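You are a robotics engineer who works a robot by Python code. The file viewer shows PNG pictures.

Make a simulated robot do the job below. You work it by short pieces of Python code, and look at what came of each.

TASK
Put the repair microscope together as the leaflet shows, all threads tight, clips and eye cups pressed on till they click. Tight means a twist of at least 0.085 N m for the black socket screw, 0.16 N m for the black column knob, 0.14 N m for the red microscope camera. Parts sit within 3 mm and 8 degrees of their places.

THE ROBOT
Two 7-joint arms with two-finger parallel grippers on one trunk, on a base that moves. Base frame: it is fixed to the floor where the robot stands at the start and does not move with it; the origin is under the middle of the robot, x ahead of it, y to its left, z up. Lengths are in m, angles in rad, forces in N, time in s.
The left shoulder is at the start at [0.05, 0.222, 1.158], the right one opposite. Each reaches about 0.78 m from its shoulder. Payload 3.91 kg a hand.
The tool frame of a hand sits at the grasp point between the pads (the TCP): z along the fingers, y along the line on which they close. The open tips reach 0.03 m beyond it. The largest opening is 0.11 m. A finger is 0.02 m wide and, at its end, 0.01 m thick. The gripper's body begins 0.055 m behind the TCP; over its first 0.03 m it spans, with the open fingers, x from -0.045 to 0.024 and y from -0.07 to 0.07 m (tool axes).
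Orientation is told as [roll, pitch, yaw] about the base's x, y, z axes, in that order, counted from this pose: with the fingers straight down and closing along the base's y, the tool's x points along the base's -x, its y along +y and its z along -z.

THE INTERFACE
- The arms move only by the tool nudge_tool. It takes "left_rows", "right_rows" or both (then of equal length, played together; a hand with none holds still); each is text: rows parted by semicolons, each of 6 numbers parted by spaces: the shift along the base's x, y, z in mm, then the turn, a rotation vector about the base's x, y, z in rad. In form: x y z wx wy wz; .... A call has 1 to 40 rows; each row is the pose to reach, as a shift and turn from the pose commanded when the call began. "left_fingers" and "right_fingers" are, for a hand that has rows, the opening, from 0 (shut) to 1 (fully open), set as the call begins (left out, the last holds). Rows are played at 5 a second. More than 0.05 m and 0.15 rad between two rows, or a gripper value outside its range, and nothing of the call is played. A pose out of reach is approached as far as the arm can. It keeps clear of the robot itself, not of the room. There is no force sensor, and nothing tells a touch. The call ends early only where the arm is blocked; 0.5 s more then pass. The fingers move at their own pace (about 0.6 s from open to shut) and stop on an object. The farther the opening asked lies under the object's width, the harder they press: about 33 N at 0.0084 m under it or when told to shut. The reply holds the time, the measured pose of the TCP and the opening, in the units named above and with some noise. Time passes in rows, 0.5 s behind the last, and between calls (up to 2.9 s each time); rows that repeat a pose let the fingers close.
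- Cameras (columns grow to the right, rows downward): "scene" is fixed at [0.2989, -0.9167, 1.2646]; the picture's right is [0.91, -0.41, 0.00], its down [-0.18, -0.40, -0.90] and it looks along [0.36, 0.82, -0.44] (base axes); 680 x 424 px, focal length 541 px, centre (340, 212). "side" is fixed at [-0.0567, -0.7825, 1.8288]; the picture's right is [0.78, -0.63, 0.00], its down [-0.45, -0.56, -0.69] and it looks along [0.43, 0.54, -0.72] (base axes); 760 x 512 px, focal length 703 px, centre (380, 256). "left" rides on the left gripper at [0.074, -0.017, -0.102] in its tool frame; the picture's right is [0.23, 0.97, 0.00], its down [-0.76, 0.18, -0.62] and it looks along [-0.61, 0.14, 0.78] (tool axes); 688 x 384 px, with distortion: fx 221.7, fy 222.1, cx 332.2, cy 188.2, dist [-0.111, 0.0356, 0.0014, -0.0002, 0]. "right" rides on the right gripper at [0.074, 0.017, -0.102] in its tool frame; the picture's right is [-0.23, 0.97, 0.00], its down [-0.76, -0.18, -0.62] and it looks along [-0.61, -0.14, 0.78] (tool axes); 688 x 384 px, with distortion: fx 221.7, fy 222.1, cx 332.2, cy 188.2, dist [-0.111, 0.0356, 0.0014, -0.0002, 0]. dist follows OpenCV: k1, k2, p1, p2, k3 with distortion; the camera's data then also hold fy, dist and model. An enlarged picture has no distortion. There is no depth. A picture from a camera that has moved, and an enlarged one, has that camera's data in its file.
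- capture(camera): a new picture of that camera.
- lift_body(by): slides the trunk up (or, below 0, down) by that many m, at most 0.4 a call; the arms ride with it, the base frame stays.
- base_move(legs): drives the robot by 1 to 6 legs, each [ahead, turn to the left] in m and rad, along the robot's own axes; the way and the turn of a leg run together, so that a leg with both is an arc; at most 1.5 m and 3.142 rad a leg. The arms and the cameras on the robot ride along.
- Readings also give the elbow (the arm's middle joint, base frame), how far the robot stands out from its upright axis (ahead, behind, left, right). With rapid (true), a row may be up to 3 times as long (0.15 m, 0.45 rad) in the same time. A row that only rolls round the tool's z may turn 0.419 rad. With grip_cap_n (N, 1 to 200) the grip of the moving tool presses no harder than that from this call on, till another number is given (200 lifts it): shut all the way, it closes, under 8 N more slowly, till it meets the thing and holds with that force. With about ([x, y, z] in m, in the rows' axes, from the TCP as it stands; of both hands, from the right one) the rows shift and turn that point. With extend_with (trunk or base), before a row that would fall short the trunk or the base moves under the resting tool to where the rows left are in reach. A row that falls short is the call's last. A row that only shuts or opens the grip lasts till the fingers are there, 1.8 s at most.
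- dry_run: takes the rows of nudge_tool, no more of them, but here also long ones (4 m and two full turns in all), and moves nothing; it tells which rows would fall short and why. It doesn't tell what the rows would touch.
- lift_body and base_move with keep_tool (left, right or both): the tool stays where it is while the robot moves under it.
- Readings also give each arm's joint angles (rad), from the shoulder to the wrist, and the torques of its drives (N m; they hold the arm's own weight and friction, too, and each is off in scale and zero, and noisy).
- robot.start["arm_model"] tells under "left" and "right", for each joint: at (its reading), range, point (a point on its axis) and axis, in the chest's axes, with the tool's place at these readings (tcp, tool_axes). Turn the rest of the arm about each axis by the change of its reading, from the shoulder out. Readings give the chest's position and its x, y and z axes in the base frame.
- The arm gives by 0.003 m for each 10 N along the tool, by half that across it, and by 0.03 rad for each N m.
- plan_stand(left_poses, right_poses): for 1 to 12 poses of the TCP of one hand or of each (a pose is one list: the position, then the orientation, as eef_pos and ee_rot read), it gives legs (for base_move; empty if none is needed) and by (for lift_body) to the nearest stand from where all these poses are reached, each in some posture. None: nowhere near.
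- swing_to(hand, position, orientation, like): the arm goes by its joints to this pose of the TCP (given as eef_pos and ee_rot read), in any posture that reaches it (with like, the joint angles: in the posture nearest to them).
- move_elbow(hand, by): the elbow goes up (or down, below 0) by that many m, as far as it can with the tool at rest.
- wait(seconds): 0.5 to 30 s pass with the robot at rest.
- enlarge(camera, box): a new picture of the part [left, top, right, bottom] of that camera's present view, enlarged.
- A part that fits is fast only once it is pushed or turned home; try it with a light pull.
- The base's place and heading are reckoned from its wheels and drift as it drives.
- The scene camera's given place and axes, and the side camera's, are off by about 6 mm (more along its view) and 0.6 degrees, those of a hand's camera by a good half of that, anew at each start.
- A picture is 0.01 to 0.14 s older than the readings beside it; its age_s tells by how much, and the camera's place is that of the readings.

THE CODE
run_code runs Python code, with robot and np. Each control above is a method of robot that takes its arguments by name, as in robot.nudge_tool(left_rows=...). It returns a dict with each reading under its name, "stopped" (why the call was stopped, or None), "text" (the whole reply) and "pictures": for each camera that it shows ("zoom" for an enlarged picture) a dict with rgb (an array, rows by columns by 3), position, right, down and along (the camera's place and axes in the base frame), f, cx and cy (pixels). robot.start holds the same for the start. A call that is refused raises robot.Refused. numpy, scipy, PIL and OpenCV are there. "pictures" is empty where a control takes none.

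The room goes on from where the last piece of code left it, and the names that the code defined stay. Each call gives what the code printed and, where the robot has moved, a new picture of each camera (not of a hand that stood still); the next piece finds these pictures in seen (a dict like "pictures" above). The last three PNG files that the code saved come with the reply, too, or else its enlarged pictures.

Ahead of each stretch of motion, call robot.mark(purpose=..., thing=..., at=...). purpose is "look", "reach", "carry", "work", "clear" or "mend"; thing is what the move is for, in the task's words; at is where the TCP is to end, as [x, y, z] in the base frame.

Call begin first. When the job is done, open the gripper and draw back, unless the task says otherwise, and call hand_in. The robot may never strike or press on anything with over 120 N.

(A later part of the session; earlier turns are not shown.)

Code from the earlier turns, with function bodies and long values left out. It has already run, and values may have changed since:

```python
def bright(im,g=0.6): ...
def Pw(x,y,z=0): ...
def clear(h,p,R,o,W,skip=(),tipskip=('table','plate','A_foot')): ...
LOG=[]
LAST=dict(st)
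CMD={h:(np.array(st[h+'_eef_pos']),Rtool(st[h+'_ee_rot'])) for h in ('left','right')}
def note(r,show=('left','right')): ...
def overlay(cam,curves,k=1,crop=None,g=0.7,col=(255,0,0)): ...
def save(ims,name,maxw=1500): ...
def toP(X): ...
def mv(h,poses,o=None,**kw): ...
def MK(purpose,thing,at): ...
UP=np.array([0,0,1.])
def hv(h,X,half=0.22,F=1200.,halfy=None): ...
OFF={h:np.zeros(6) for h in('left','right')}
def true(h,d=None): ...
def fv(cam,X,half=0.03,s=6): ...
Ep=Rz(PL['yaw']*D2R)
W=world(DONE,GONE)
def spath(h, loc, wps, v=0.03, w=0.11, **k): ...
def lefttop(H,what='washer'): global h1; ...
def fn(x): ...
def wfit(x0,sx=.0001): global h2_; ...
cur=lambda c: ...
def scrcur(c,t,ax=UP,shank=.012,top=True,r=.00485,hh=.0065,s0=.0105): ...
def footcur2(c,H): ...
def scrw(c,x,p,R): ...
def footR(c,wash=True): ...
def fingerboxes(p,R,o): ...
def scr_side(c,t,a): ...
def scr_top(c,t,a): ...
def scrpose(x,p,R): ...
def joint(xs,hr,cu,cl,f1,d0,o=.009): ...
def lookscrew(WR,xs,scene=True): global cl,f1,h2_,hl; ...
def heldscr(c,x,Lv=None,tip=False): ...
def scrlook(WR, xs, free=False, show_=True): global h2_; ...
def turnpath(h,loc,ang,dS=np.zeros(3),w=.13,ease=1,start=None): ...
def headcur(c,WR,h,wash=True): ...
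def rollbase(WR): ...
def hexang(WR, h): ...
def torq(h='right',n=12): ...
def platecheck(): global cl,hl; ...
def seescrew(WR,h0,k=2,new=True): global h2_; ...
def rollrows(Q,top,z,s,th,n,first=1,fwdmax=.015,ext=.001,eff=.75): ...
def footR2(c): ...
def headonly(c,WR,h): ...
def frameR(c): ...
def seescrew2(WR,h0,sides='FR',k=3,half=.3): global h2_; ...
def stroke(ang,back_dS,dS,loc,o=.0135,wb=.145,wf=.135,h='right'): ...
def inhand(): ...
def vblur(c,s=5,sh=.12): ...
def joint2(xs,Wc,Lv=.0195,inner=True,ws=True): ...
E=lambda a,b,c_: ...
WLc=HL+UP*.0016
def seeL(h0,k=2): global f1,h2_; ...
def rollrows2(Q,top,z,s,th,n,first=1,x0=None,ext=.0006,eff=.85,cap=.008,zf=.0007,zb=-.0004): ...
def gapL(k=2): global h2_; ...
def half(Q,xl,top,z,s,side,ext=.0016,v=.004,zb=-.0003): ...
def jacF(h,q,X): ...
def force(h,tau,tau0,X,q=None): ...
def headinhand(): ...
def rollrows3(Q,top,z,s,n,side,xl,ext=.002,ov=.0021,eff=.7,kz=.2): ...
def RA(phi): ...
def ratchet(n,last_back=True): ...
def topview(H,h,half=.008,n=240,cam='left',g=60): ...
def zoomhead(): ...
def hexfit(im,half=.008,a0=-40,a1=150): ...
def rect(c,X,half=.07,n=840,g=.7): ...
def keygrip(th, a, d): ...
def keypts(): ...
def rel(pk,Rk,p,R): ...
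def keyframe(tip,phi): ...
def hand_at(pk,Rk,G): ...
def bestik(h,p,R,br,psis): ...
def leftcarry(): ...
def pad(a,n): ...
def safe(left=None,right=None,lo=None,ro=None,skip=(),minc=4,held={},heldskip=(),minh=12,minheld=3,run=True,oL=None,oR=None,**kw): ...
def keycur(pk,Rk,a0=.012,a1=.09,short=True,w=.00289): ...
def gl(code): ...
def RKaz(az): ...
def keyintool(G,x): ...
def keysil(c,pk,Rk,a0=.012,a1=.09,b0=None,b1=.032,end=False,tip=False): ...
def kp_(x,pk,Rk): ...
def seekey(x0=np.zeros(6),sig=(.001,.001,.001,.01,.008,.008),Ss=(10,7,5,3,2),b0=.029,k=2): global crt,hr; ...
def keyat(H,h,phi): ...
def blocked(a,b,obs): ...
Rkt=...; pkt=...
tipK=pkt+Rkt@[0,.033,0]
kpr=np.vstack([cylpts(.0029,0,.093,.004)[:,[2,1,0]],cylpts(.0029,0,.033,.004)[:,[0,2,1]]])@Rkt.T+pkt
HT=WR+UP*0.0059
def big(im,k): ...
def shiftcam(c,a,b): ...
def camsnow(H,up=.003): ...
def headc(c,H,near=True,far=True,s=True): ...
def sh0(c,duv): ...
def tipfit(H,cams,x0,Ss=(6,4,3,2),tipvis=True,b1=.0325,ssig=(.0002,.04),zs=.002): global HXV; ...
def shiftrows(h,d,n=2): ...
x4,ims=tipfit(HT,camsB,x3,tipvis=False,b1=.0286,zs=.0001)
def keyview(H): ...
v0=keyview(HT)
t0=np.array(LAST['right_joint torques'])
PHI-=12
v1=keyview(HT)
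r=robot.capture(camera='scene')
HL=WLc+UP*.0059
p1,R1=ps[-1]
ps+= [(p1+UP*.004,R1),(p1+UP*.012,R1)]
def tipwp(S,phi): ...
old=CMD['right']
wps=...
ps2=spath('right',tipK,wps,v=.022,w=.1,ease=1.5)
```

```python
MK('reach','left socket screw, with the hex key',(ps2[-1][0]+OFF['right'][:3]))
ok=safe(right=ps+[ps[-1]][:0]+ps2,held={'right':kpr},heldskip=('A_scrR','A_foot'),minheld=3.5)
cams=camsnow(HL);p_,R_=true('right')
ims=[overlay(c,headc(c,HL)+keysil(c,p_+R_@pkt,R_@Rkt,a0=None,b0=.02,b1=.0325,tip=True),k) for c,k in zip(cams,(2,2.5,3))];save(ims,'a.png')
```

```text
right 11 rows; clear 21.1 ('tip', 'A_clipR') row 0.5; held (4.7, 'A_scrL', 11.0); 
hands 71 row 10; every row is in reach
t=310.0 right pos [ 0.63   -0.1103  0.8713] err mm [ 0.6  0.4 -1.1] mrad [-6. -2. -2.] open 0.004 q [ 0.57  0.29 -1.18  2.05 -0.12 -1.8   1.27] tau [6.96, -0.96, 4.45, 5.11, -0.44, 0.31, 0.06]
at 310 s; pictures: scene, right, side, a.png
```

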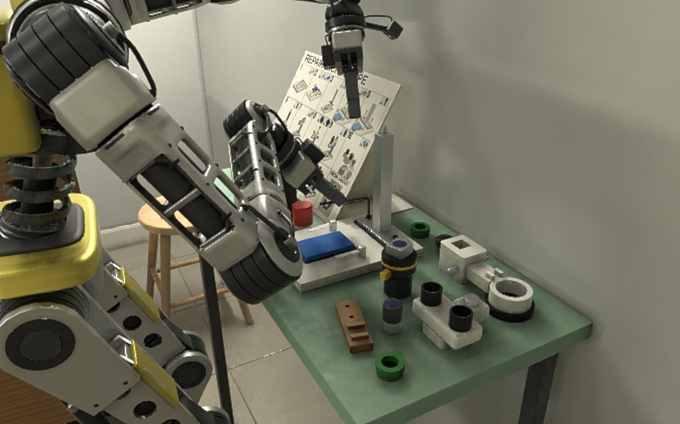

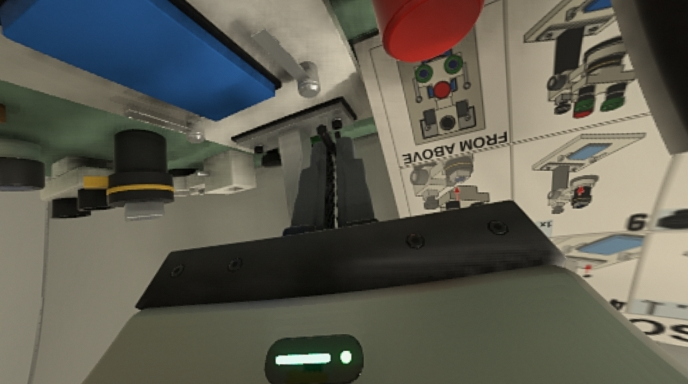

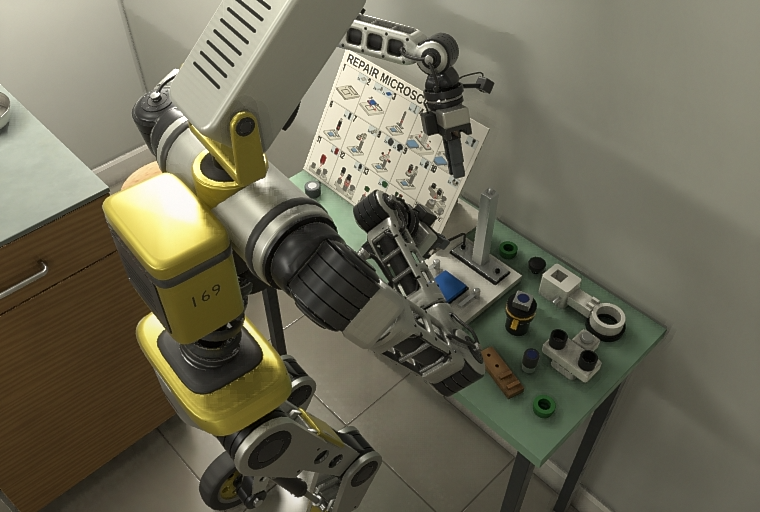

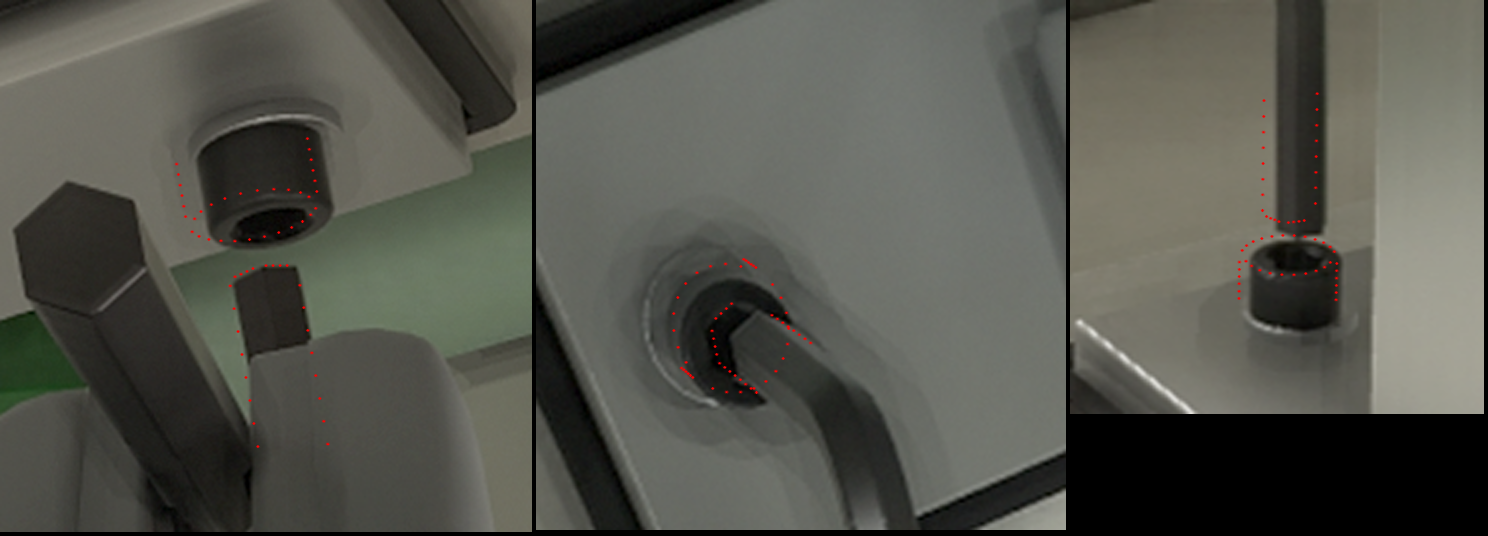

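```python
def init3(H,cams,keyd,headd,ks=(2,2.5,3)):
    A=[];b=[];sh=[]
    for c,kd,hd,k in zip(cams,keyd,headd,ks):
        z=(H-c['position'])@c['along'];A+=[c['right']*c['f']/z,c['down']*c['f']/z];b+=list((np.array(kd)-hd)/k);sh.append(-np.array(hd)/k*z/c['f'])
    d0,*_=np.linalg.lstsq(np.array(A),np.array(b),rcond=None);print(d0*1000,np.array(A)@d0-b)
    return np.r_[d0,0,0,0,0,0,sh[1],sh[2],0,.00475,1]
x0=init3(HL,cams,[(0,0),(17,6),(11,11)],[(17,8),(5,15),(7,5)])
x1,ims=tipfit(HL,cams,x0);x1,ims=tipfit(HL,cams,x1,Ss=(3,2));save(ims,'a.png')
```

```text
[-0.1411 -1.1969 -0.6785] [-0.0333  1.0243 -0.8263 -0.1053 -0.1999  1.6237]
{'inl': 0.89, 'rms': 0.35} tip-head mm [-0.02 -1.06  4.07] rot mrad [-2.2 -1.3  0.2] shifts [-0.21 -0.07 -0.76 -1.47 -0.74 -0.45  0.01  4.72] 0.98
{'inl': 0.91, 'rms': 0.35} tip-head mm [ 0.01 -1.05  4.08] rot mrad [-4.  -2.4  0.5] shifts [-0.22 -0.09 -0.77 -1.46 -0.74 -0.45  0.02  4.72] 0.975
at 310 s; pictures: a.png
```

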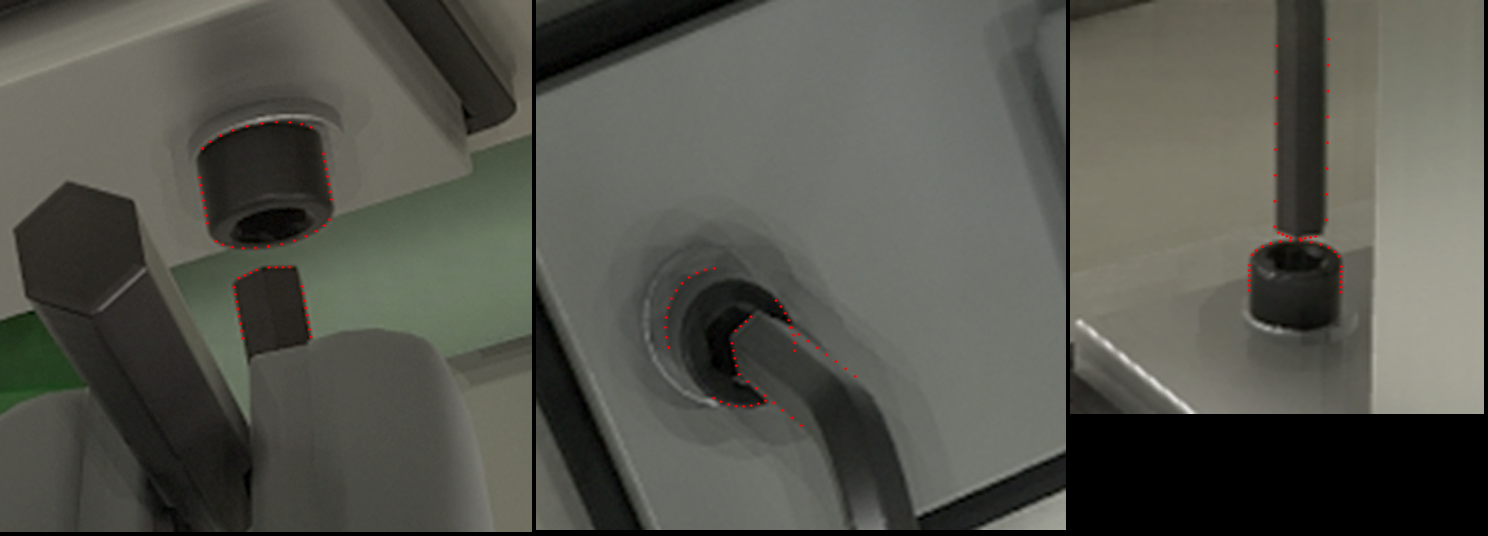

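```python
d=np.array([0,1.0,-3.0])*1e-3
mv('right',shiftrows('right',d,2))
cams=camsnow(HL);x2,ims=tipfit(HL,cams,x1);x2,ims=tipfit(HL,cams,x2,Ss=(3,2));save(ims,'a.png');tau0=np.array(LAST['right_joint torques'])
```

```text
t=310.6 right pos [ 0.6286 -0.11    0.8694] err mm [-0.8 -0.3 -0. ] mrad [-6. -2.  0.] open 0.004 q [ 0.57  0.28 -1.18  2.04 -0.13 -1.78  1.28] tau [6.98, -1.84, 3.99, 4.79, -0.59, 0.25, 0.13]
{'inl': 0.86, 'rms': 0.36} tip-head mm [ 0.53 -0.28  1.29] rot mrad [-5.2 -2.9  0.8] shifts [-0.17  0.02 -0.86 -1.45 -0.74 -0.47  0.02  4.72] 0.978
{'inl': 0.87, 'rms': 0.36} tip-head mm [ 0.54 -0.28  1.27] rot mrad [-6.2 -3.3  1.2] shifts [-0.17  0.04 -0.86 -1.44 -0.74 -0.47  0.03  4.72] 0.977
at 311 s; pictures: scene, side, a.png
```

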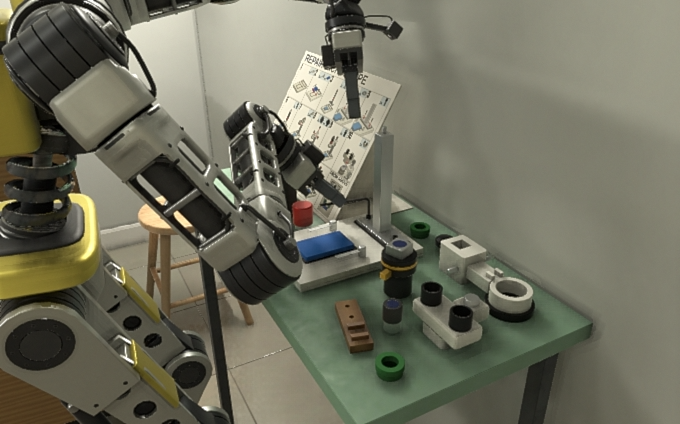

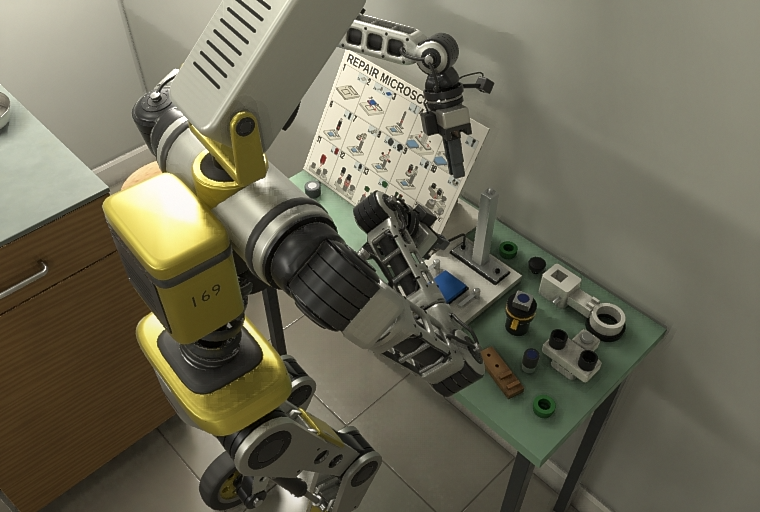

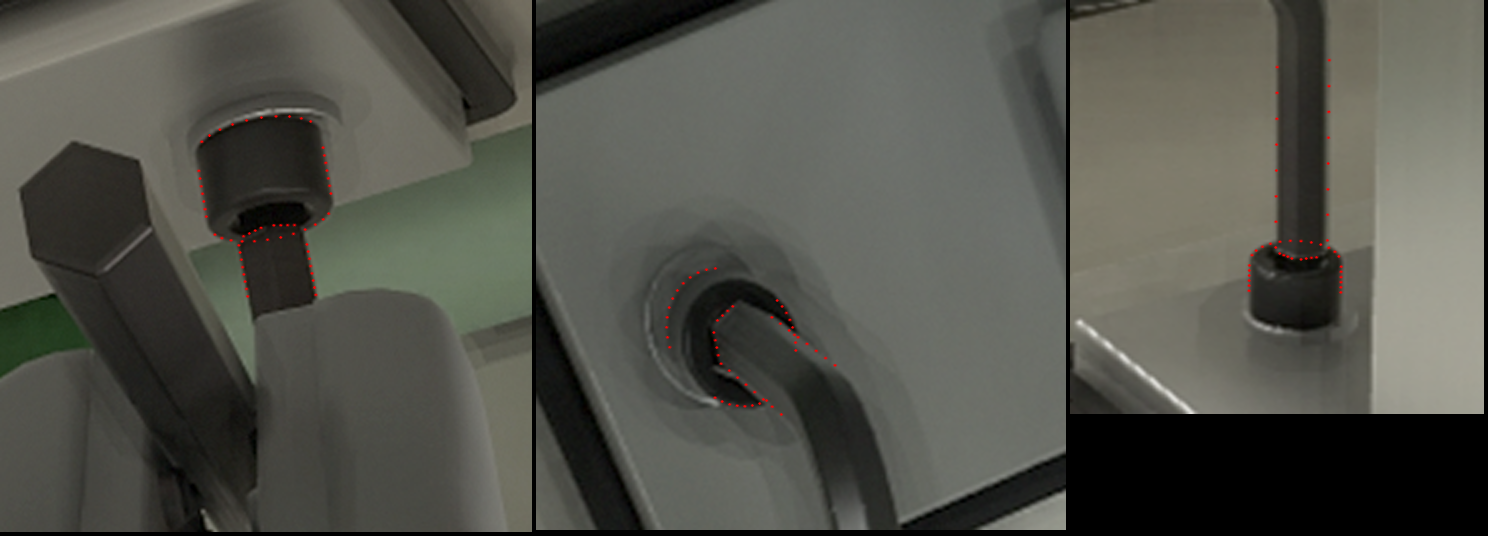

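```python
p,R=CMD['right'];d1=np.array([-.5,.2,-0.7])*1e-3;d2=np.array([-.5,.2,-2.6])*1e-3
MK('work','left socket screw, with the hex key',true('right')[0]+d2)
mv('right',[(p+d1,R),(p+d2,R)])
cams=camsnow(HL);x3,ims=tipfit(HL,cams,x2,tipvis=False,b1=.030,zs=.0001);save(ims,'a.png');print(force('right',LAST['right_joint torques'],tau0,HL)[0])
```

```text
t=311.4 right pos [ 0.6281 -0.1085  0.8664] err mm [-0.8  1.  -0.4] mrad [-4. -4.  2.] open 0.004 q [ 0.56  0.28 -1.18  2.04 -0.13 -1.78  1.28] tau [6.05, -1.23, 3.59, 4.58, -0.27, 0.28, 0.12]
{'inl': 0.89, 'rms': 0.37} tip-head mm [-0.46  0.45 -0.88] rot mrad [-6.8 -4.1  1.4] shifts [-0.13  0.23 -1.04 -1.51 -0.73 -0.06 -0.37  4.74] 0.974
[-0.1725 -0.3032  1.7065]
at 311 s; pictures: scene, side, a.png
```

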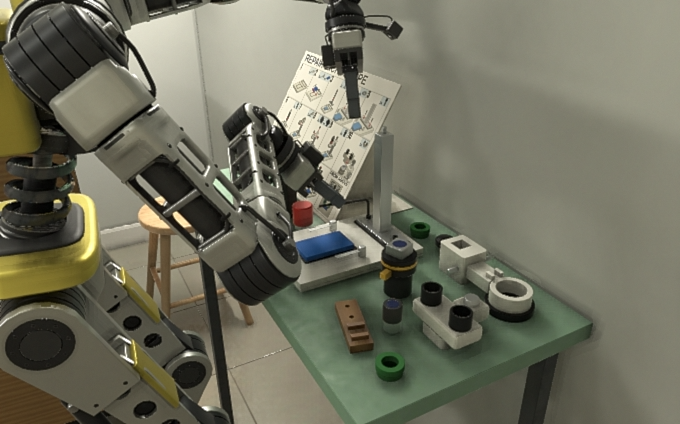

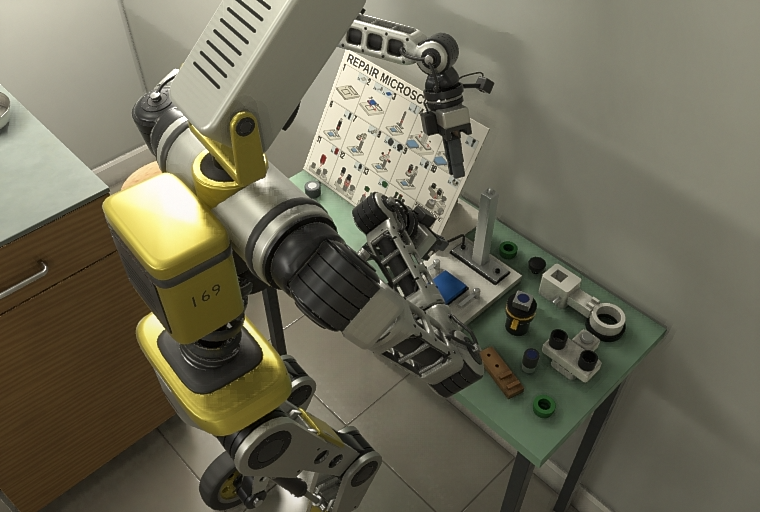

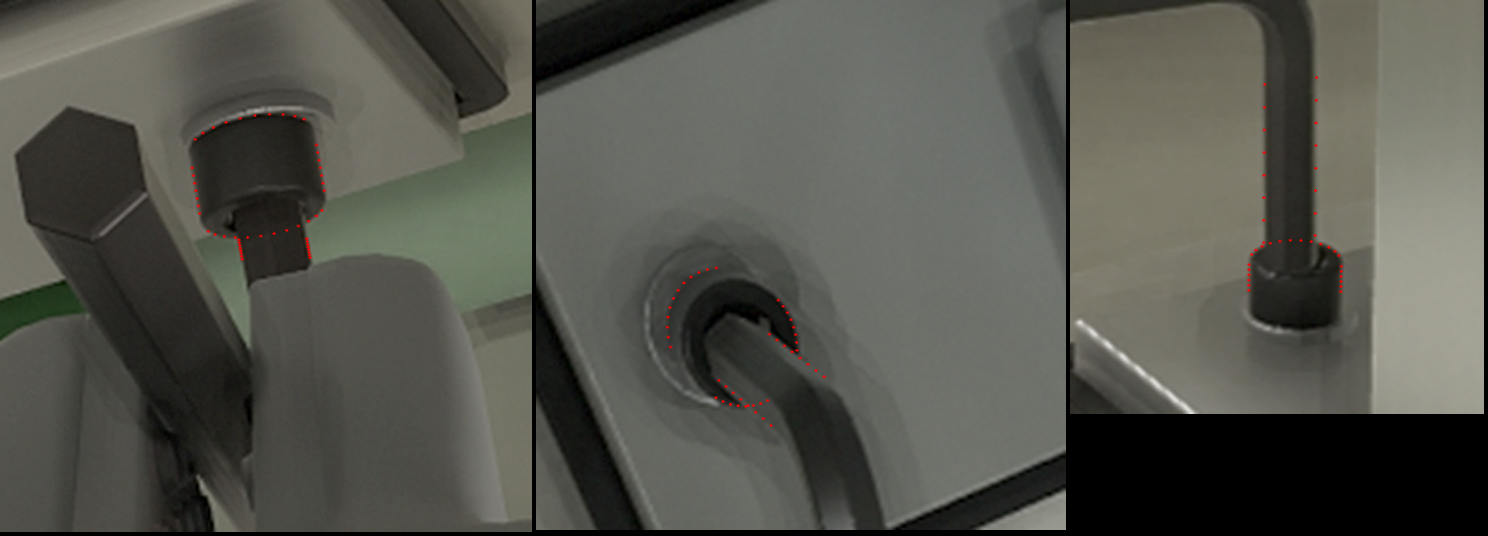

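```python
a=hv('right',HL+UP*.0,0.04,1330.);b=hv('left',HL,0.03,1330.);c=fv('scene',HL,0.008)
def st(im,lo=0,hi=70): return (255*np.clip((im.astype(float)-lo)/(hi-lo),0,1)**.7).astype(np.uint8)
save([big(st(a['rgb']),5),big(st(b['rgb']),6),big(st(c['rgb']),7)],'a.png')
```

```text
at 311 s; pictures: a.png
```

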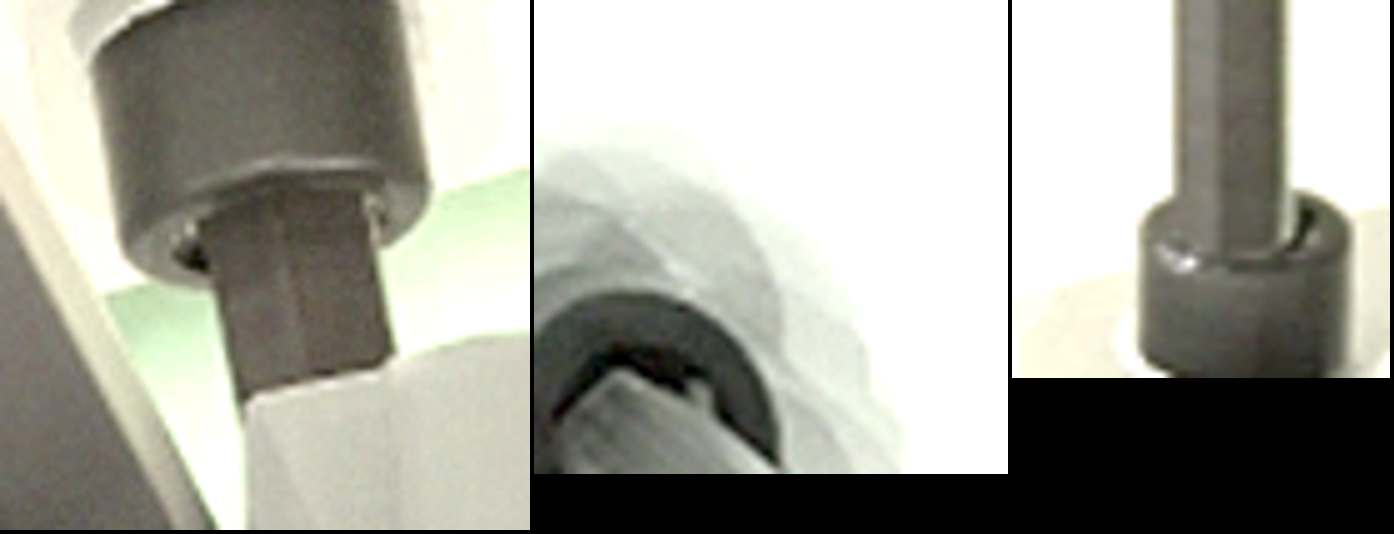

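```python
d2=np.array([.1,-.15,-2.2])*1e-3
mv('right',shiftrows('right',d2,1))
camsB=camsnow(HL);x4,ims=tipfit(HL,camsB,x3,tipvis=False,b1=.0286,zs=.0001);save(ims,'a.png');print(force('right',LAST['right_joint torques'],tau0,HL)[0])
v0=keyview(HL);t0=np.array(LAST['right_joint torques'])
ps=turnpath('right',tipK,-12,w=.07);safe(right=ps,minc=3,run=False)
```

```text
t=311.9 right pos [ 0.6294 -0.1095  0.8649] err mm [0.4 0.1 0.3] mrad [-4. -4. -0.] open 0.004 q [ 0.56  0.29 -1.19  2.03 -0.14 -1.77  1.28] tau [6.21, -1.12, 4.04, 4.87, -0.26, 0.31, 0.05]
{'inl': 0.73, 'rms': 0.38} tip-head mm [-0.5   0.02 -3.46] rot mrad [-6.8 -3.5  1.7] shifts [ 0.03  0.04 -0.95 -1.49 -0.82 -0.35 -0.03  4.74] 0.989
[-0.0691 -0.3643  1.2866]
right 4 rows; clear 11.5 ('tip', 'leaf') row 4.0; 
hands 72 row 4; every row is in reach
checked only
at 312 s; pictures: scene, side, a.png
```

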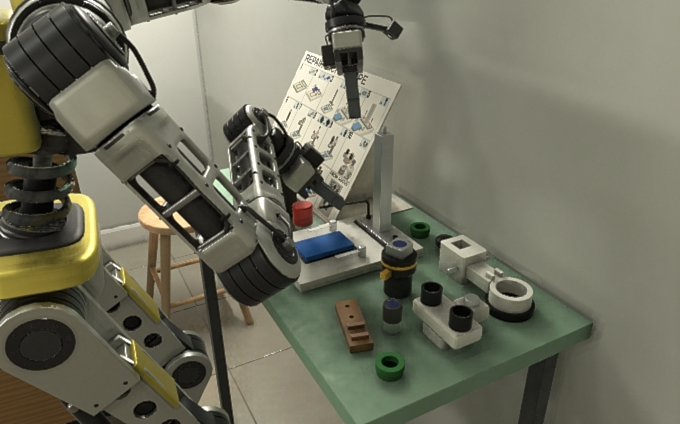

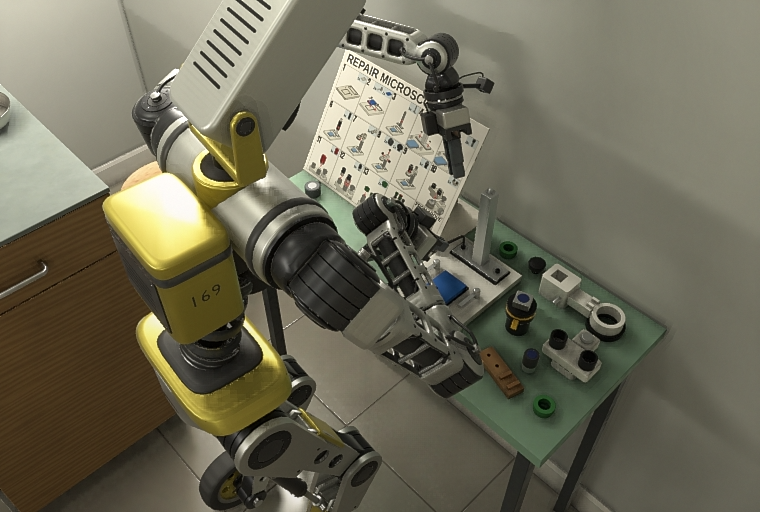

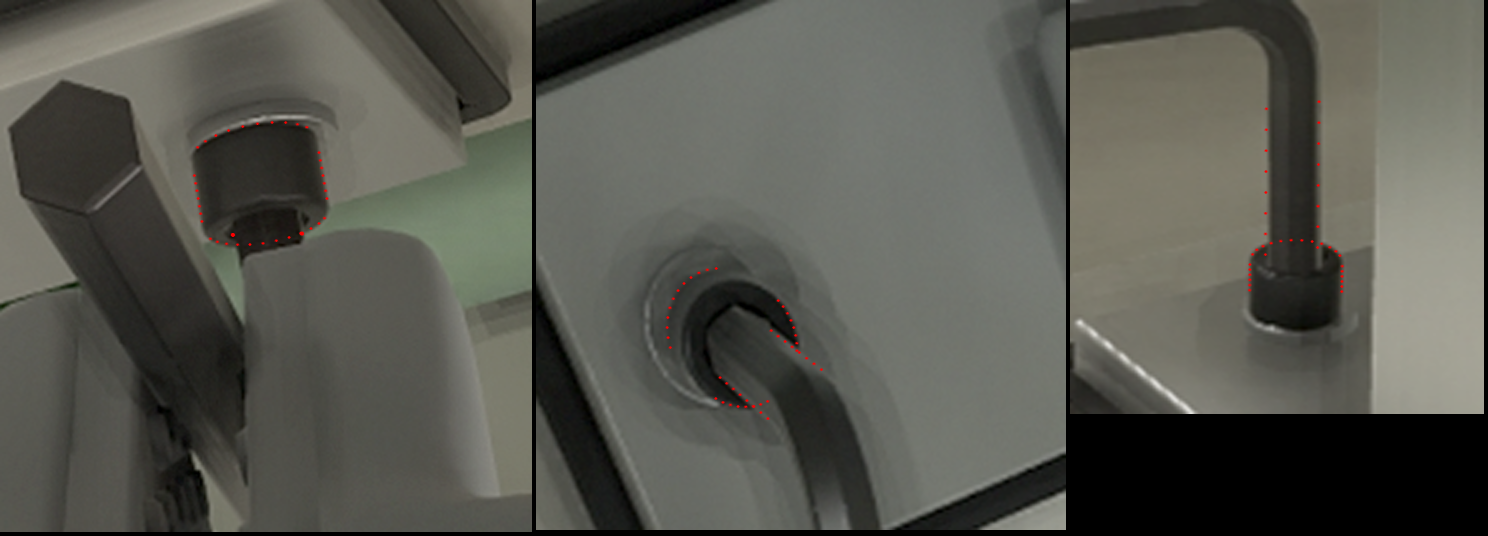

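```python
MK('work','left socket screw, tighten with the hex key',ps[-1][0]+OFF['right'][:3])
safe(right=ps,minc=3)
v1=keyview(HL);print(np.array(LAST['right_joint torques'])-t0)
save([big(bright(c['rgb']),k) for v in (v0,v1) for c,k in zip(v,(1.1,2.5,2.2))],'a.png')
```

```text
right 4 rows; clear 11.5 ('tip', 'leaf') row 4.0; 
hands 72 row 4; every row is in reach
t=313.1 right pos [ 0.633  -0.0949  0.8639] err mm [ 0.6  0.4 -0.7] mrad [-1.  1.  4.] open 0.004 q [ 0.57  0.14 -1.18  1.89 -0.21 -1.92  1.4 ] tau [7.18, -3.5, 3.56, 4.74, -0.04, 0.3, 0.13]
[ 0.97 -2.38 -0.48 -0.13  0.22 -0.01  0.08]
at 313 s; pictures: scene, right, side, a.png
```

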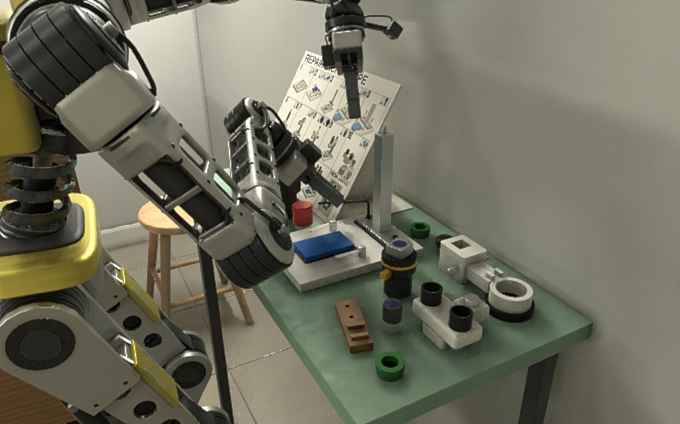

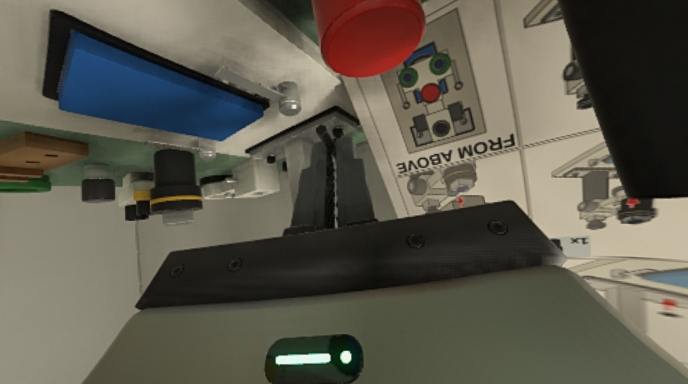

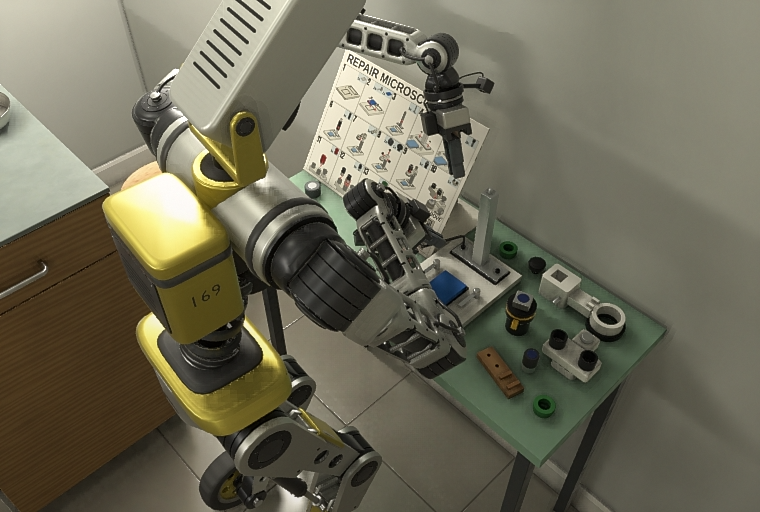

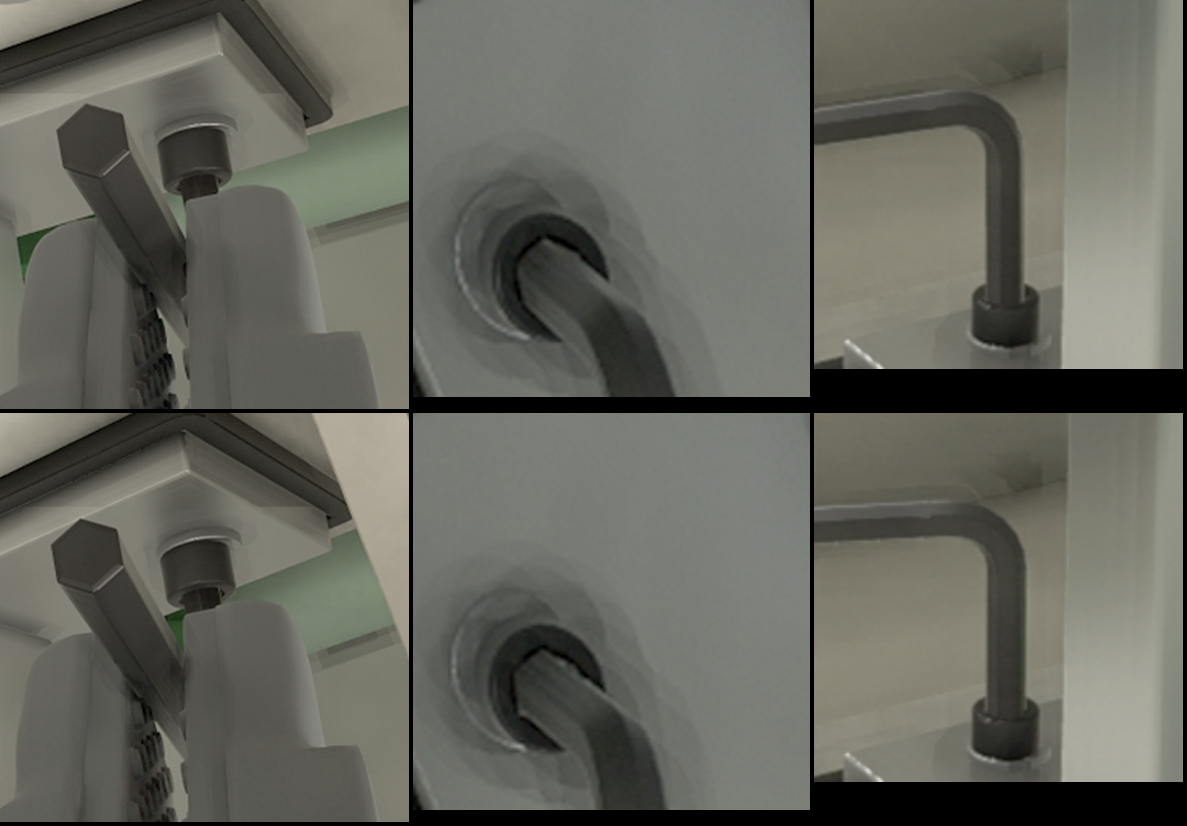

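```python
for a in (-4,-6,-8):
    ps=turnpath('right',tipK,a,w=.07);safe(right=ps,minc=3,run=False)
p_,R_=true('right')
for nm in W:
    c=clear('right',p_,R_,.005,{nm:W[nm]},())
    if c[0]<40: print(nm,c)
a=hv('left',p_+R_@[0,0,.02],0.25,900.);b=fv('side',p_+R_@[0,0,.0],0.09,4)
save([big(bright(a['rgb']),1.5),big(bright(b['rgb']),1.5)],'a.png')
```

```text
right 2 rows; clear 8.9 ('tip', 'leaf') row 2.0; 
hands 70 row 2; every row is in reach
checked only
right 3 rows; clear 7.6 ('tip', 'leaf') row 3.0; 
hands 69 row 3; every row is in reach
checked only
right 3 rows; clear 6.4 ('tip', 'leaf') row 3.0; 
hands 69 row 3; every row is in reach
checked only
leaf (np.float64(11.2), 'tip', 'leaf')
A_clipL (np.float64(21.9), 'tip', 'A_clipL')
A_bladeL (np.float64(28.8), 'tip', 'A_bladeL')
sleeve (np.float64(12.6), 'body', 'sleeve')
red (np.float64(37.6), 'finger', 'red')
at 313 s; pictures: scene, side, a.png
```

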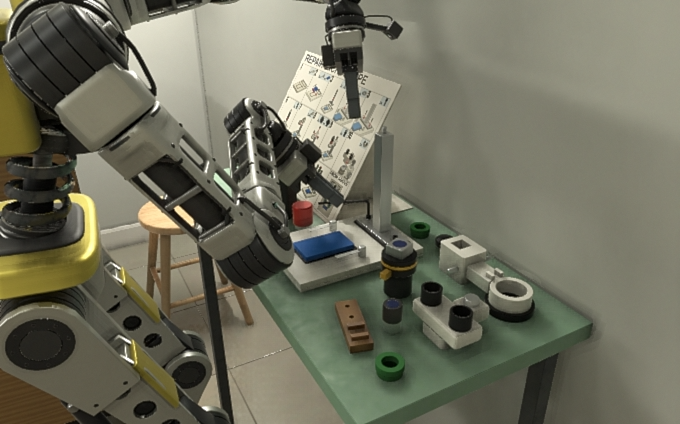

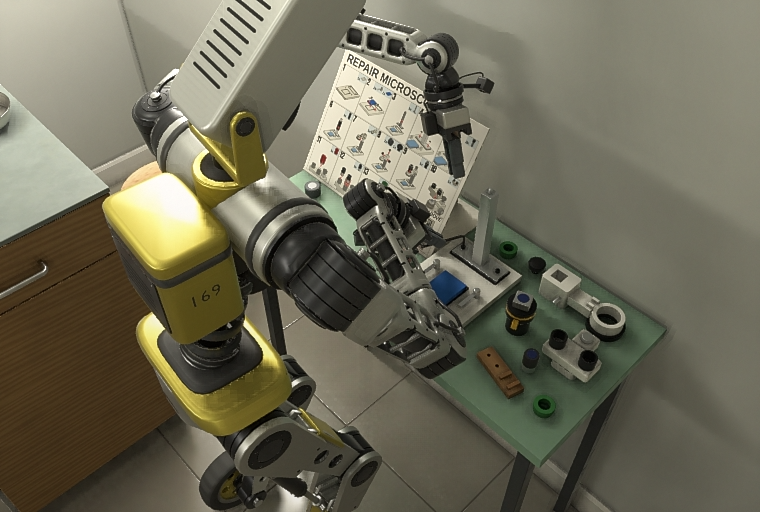

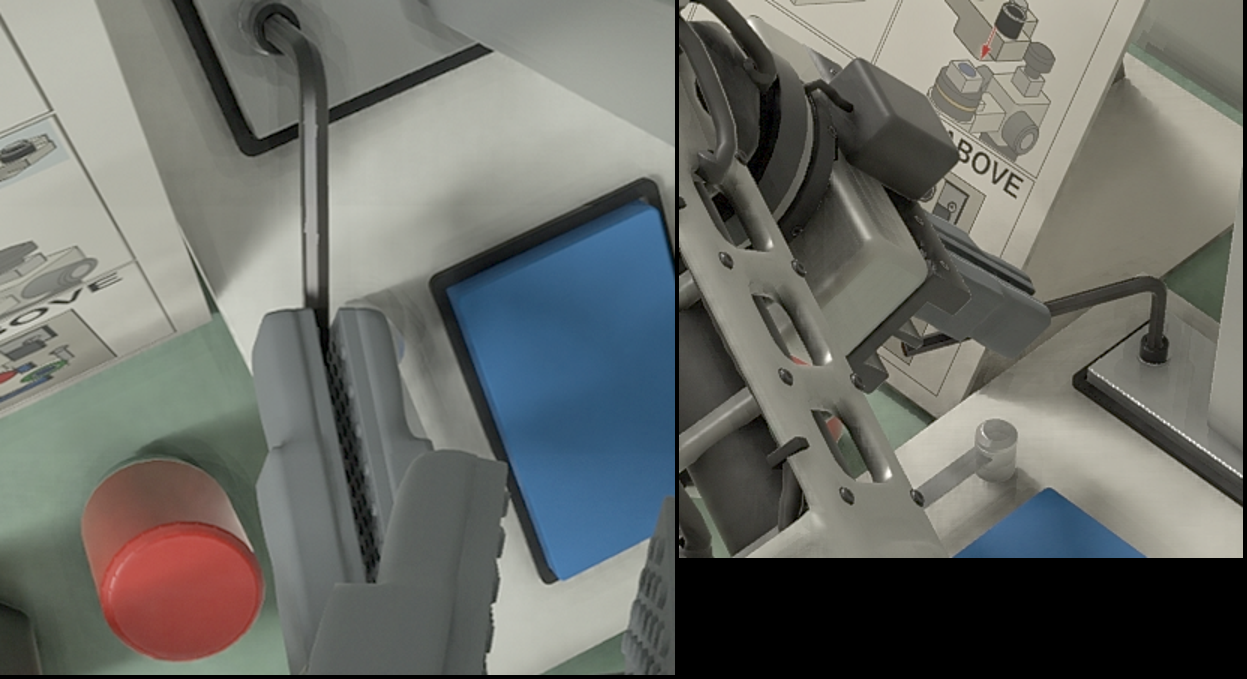

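```python
ps=turnpath('right',tipK,-3.5,w=.07);safe(right=ps,minc=3)
v2=keyview(HL);print(np.array(LAST['right_joint torques'])-t0)
def tv(c): return big(bright(c['rgb']),1.3)
save([tv(v[0]) for v in (v0,v1,v2)]+[big(bright(v[1]['rgb']),3) for v in (v0,v1,v2)],'a.png')
```

```text
right 2 rows; clear 9.2 ('tip', 'leaf') row 2.0; 
hands 70 row 2; every row is in reach
t=313.7 right pos [ 0.6345 -0.0911  0.8645] err mm [ 0.5  0.2 -0.1] mrad [-2. -3.  4.] open 0.004 q [ 0.57  0.1  -1.18  1.85 -0.24 -1.95  1.43] tau [6.77, -3.77, 3.51, 5.34, -0.03, 0.19, 0.17]
[ 0.56 -2.65 -0.53  0.47  0.23 -0.12  0.12]
at 314 s; pictures: scene, right, side, a.png
```

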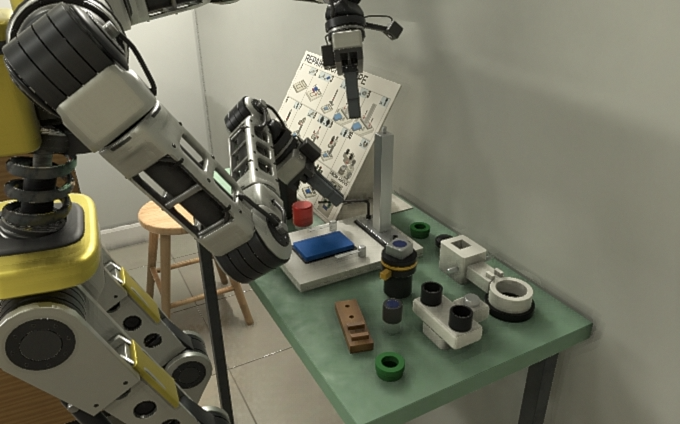

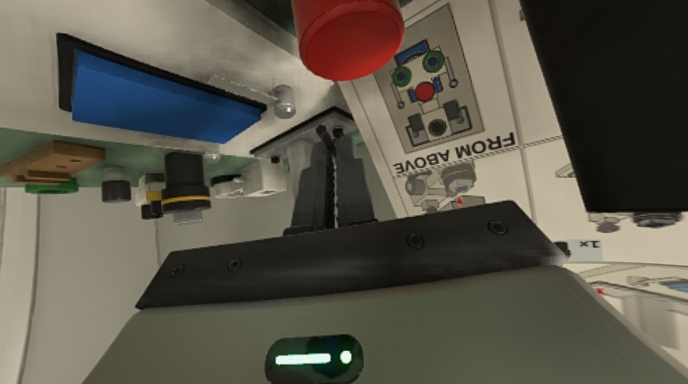

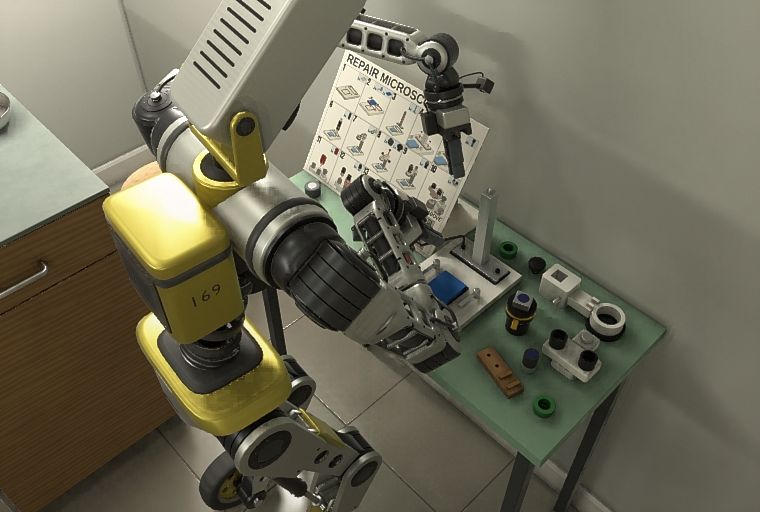

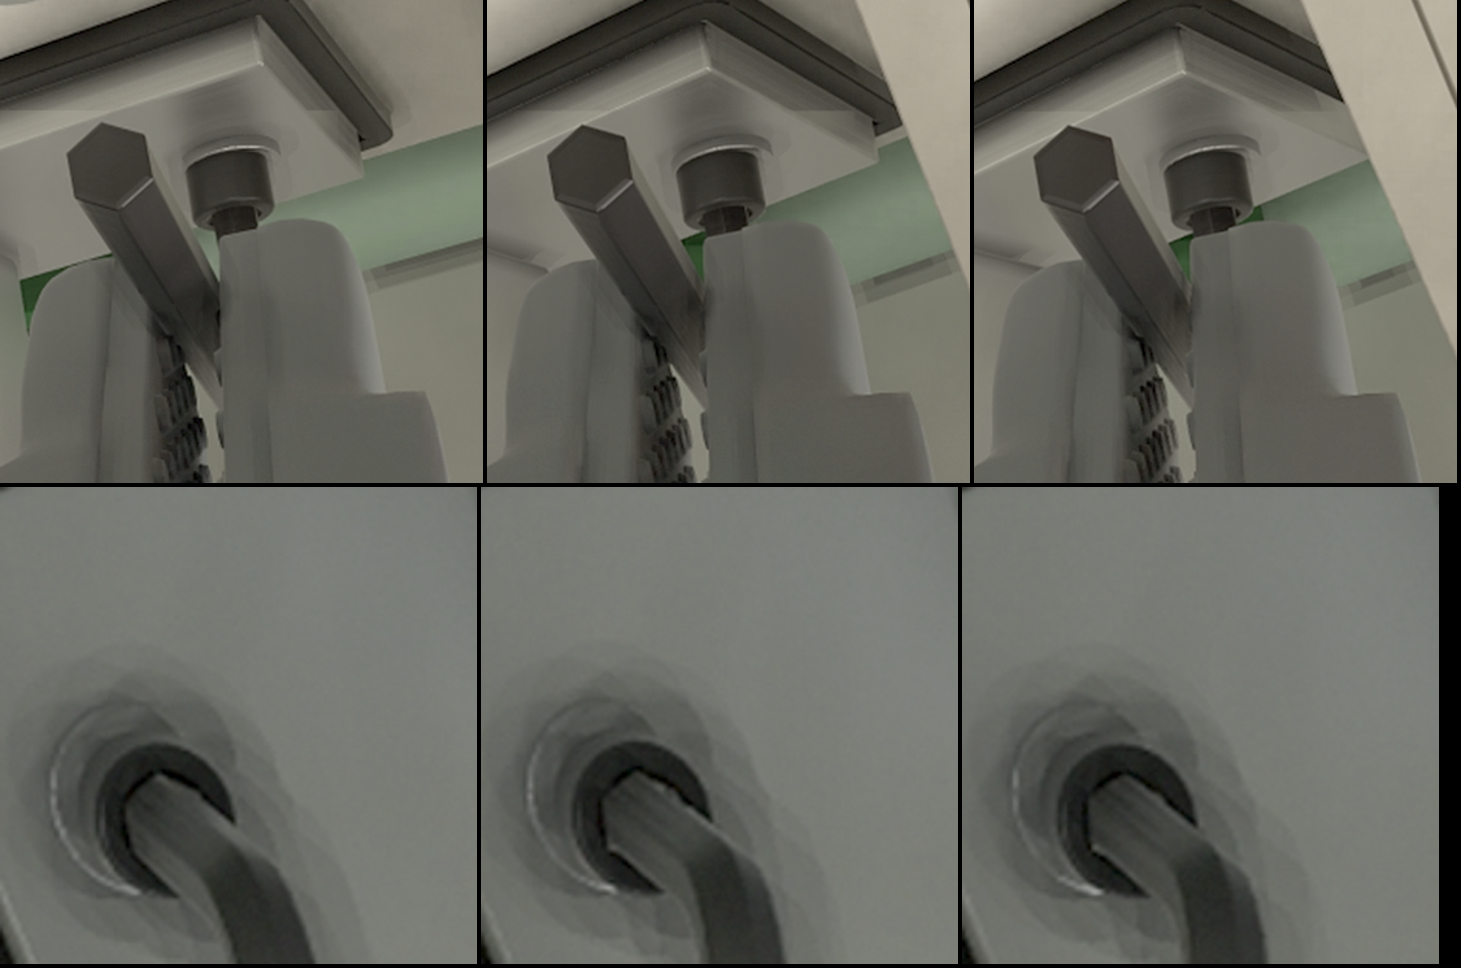

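```python
TT=[LAST['right_joint torques']]
for i in range(3):
    r=robot.wait(seconds=.5);note(r,());TT.append(r['right_joint torques'])
TT=np.array(TT);print(TT,TT.mean(0))
J,A=jacF('right',LAST['right_joint angles'],HL);print(np.round(J,3),np.round(A,2))
```

```text
[[ 6.77 -3.77  3.51  5.34 -0.03  0.19  0.17]
 [ 6.75 -3.97  3.17  5.2  -0.13  0.17  0.16]
 [ 6.85 -4.1   3.19  5.24 -0.13  0.16  0.15]
 [ 6.75 -4.14  3.21  5.21 -0.1   0.16  0.15]] [ 6.78   -3.995   3.27    5.2475 -0.0975  0.17    0.1575]
[[ 0.346  0.002  0.431]
 [ 0.098 -0.523 -0.147]
 [ 0.181 -0.173  0.136]
 [-0.062  0.215  0.24 ]
 [-0.142  0.105 -0.19 ]
 [ 0.13   0.243  0.03 ]
 [-0.004 -0.013  0.001]] [[ 0.01 -1.    0.  ]
 [-0.84 -0.01 -0.54]
 [ 0.54 -0.09 -0.84]
 [ 0.76 -0.38  0.53]
 [ 0.2   0.91  0.35]
 [ 0.59 -0.4   0.7 ]
 [ 0.65 -0.27 -0.71]]
at 315 s; pictures: scene, side
```

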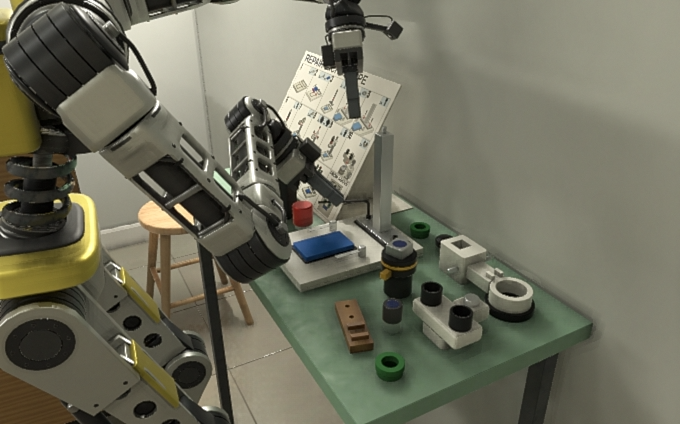

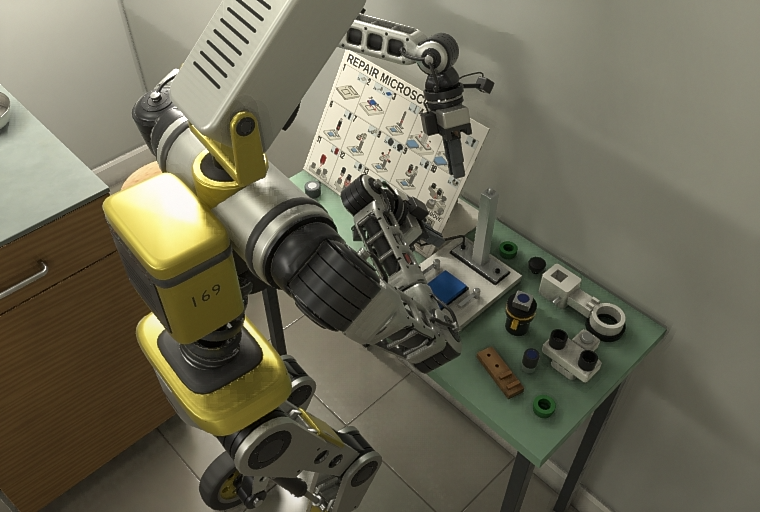

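```python
ps=turnpath('right',tipK,-4,w=.07);safe(right=ps,minc=4)
v3=keyview(HL)
save([tv(v[0]) for v in (v0,v2,v3)]+[big(bright(v[1]['rgb']),3) for v in (v0,v2,v3)],'a.png')
p_,R_=true('right')
for nm in W:
    c=clear('right',p_,R_,.005,{nm:W[nm]},())
    if c[0]<20: print(nm,c)
```

```text
right 2 rows; clear 6.7 ('tip', 'leaf') row 2.0; 
hands 69 row 2; every row is in reach
t=315.9 right pos [ 0.637  -0.0867  0.864 ] err mm [ 0.9  0.1 -0.6] mrad [-2.  4.  2.] open 0.004 q [ 0.58  0.05 -1.16  1.79 -0.26 -1.98  1.46] tau [7.31, -3.7, 3.6, 5.2, -0.28, 0.2, 0.2]
leaf (np.float64(6.4), 'tip', 'leaf')
sleeve (np.float64(10.6), 'body', 'sleeve')
at 316 s; pictures: scene, right, side, a.png
```

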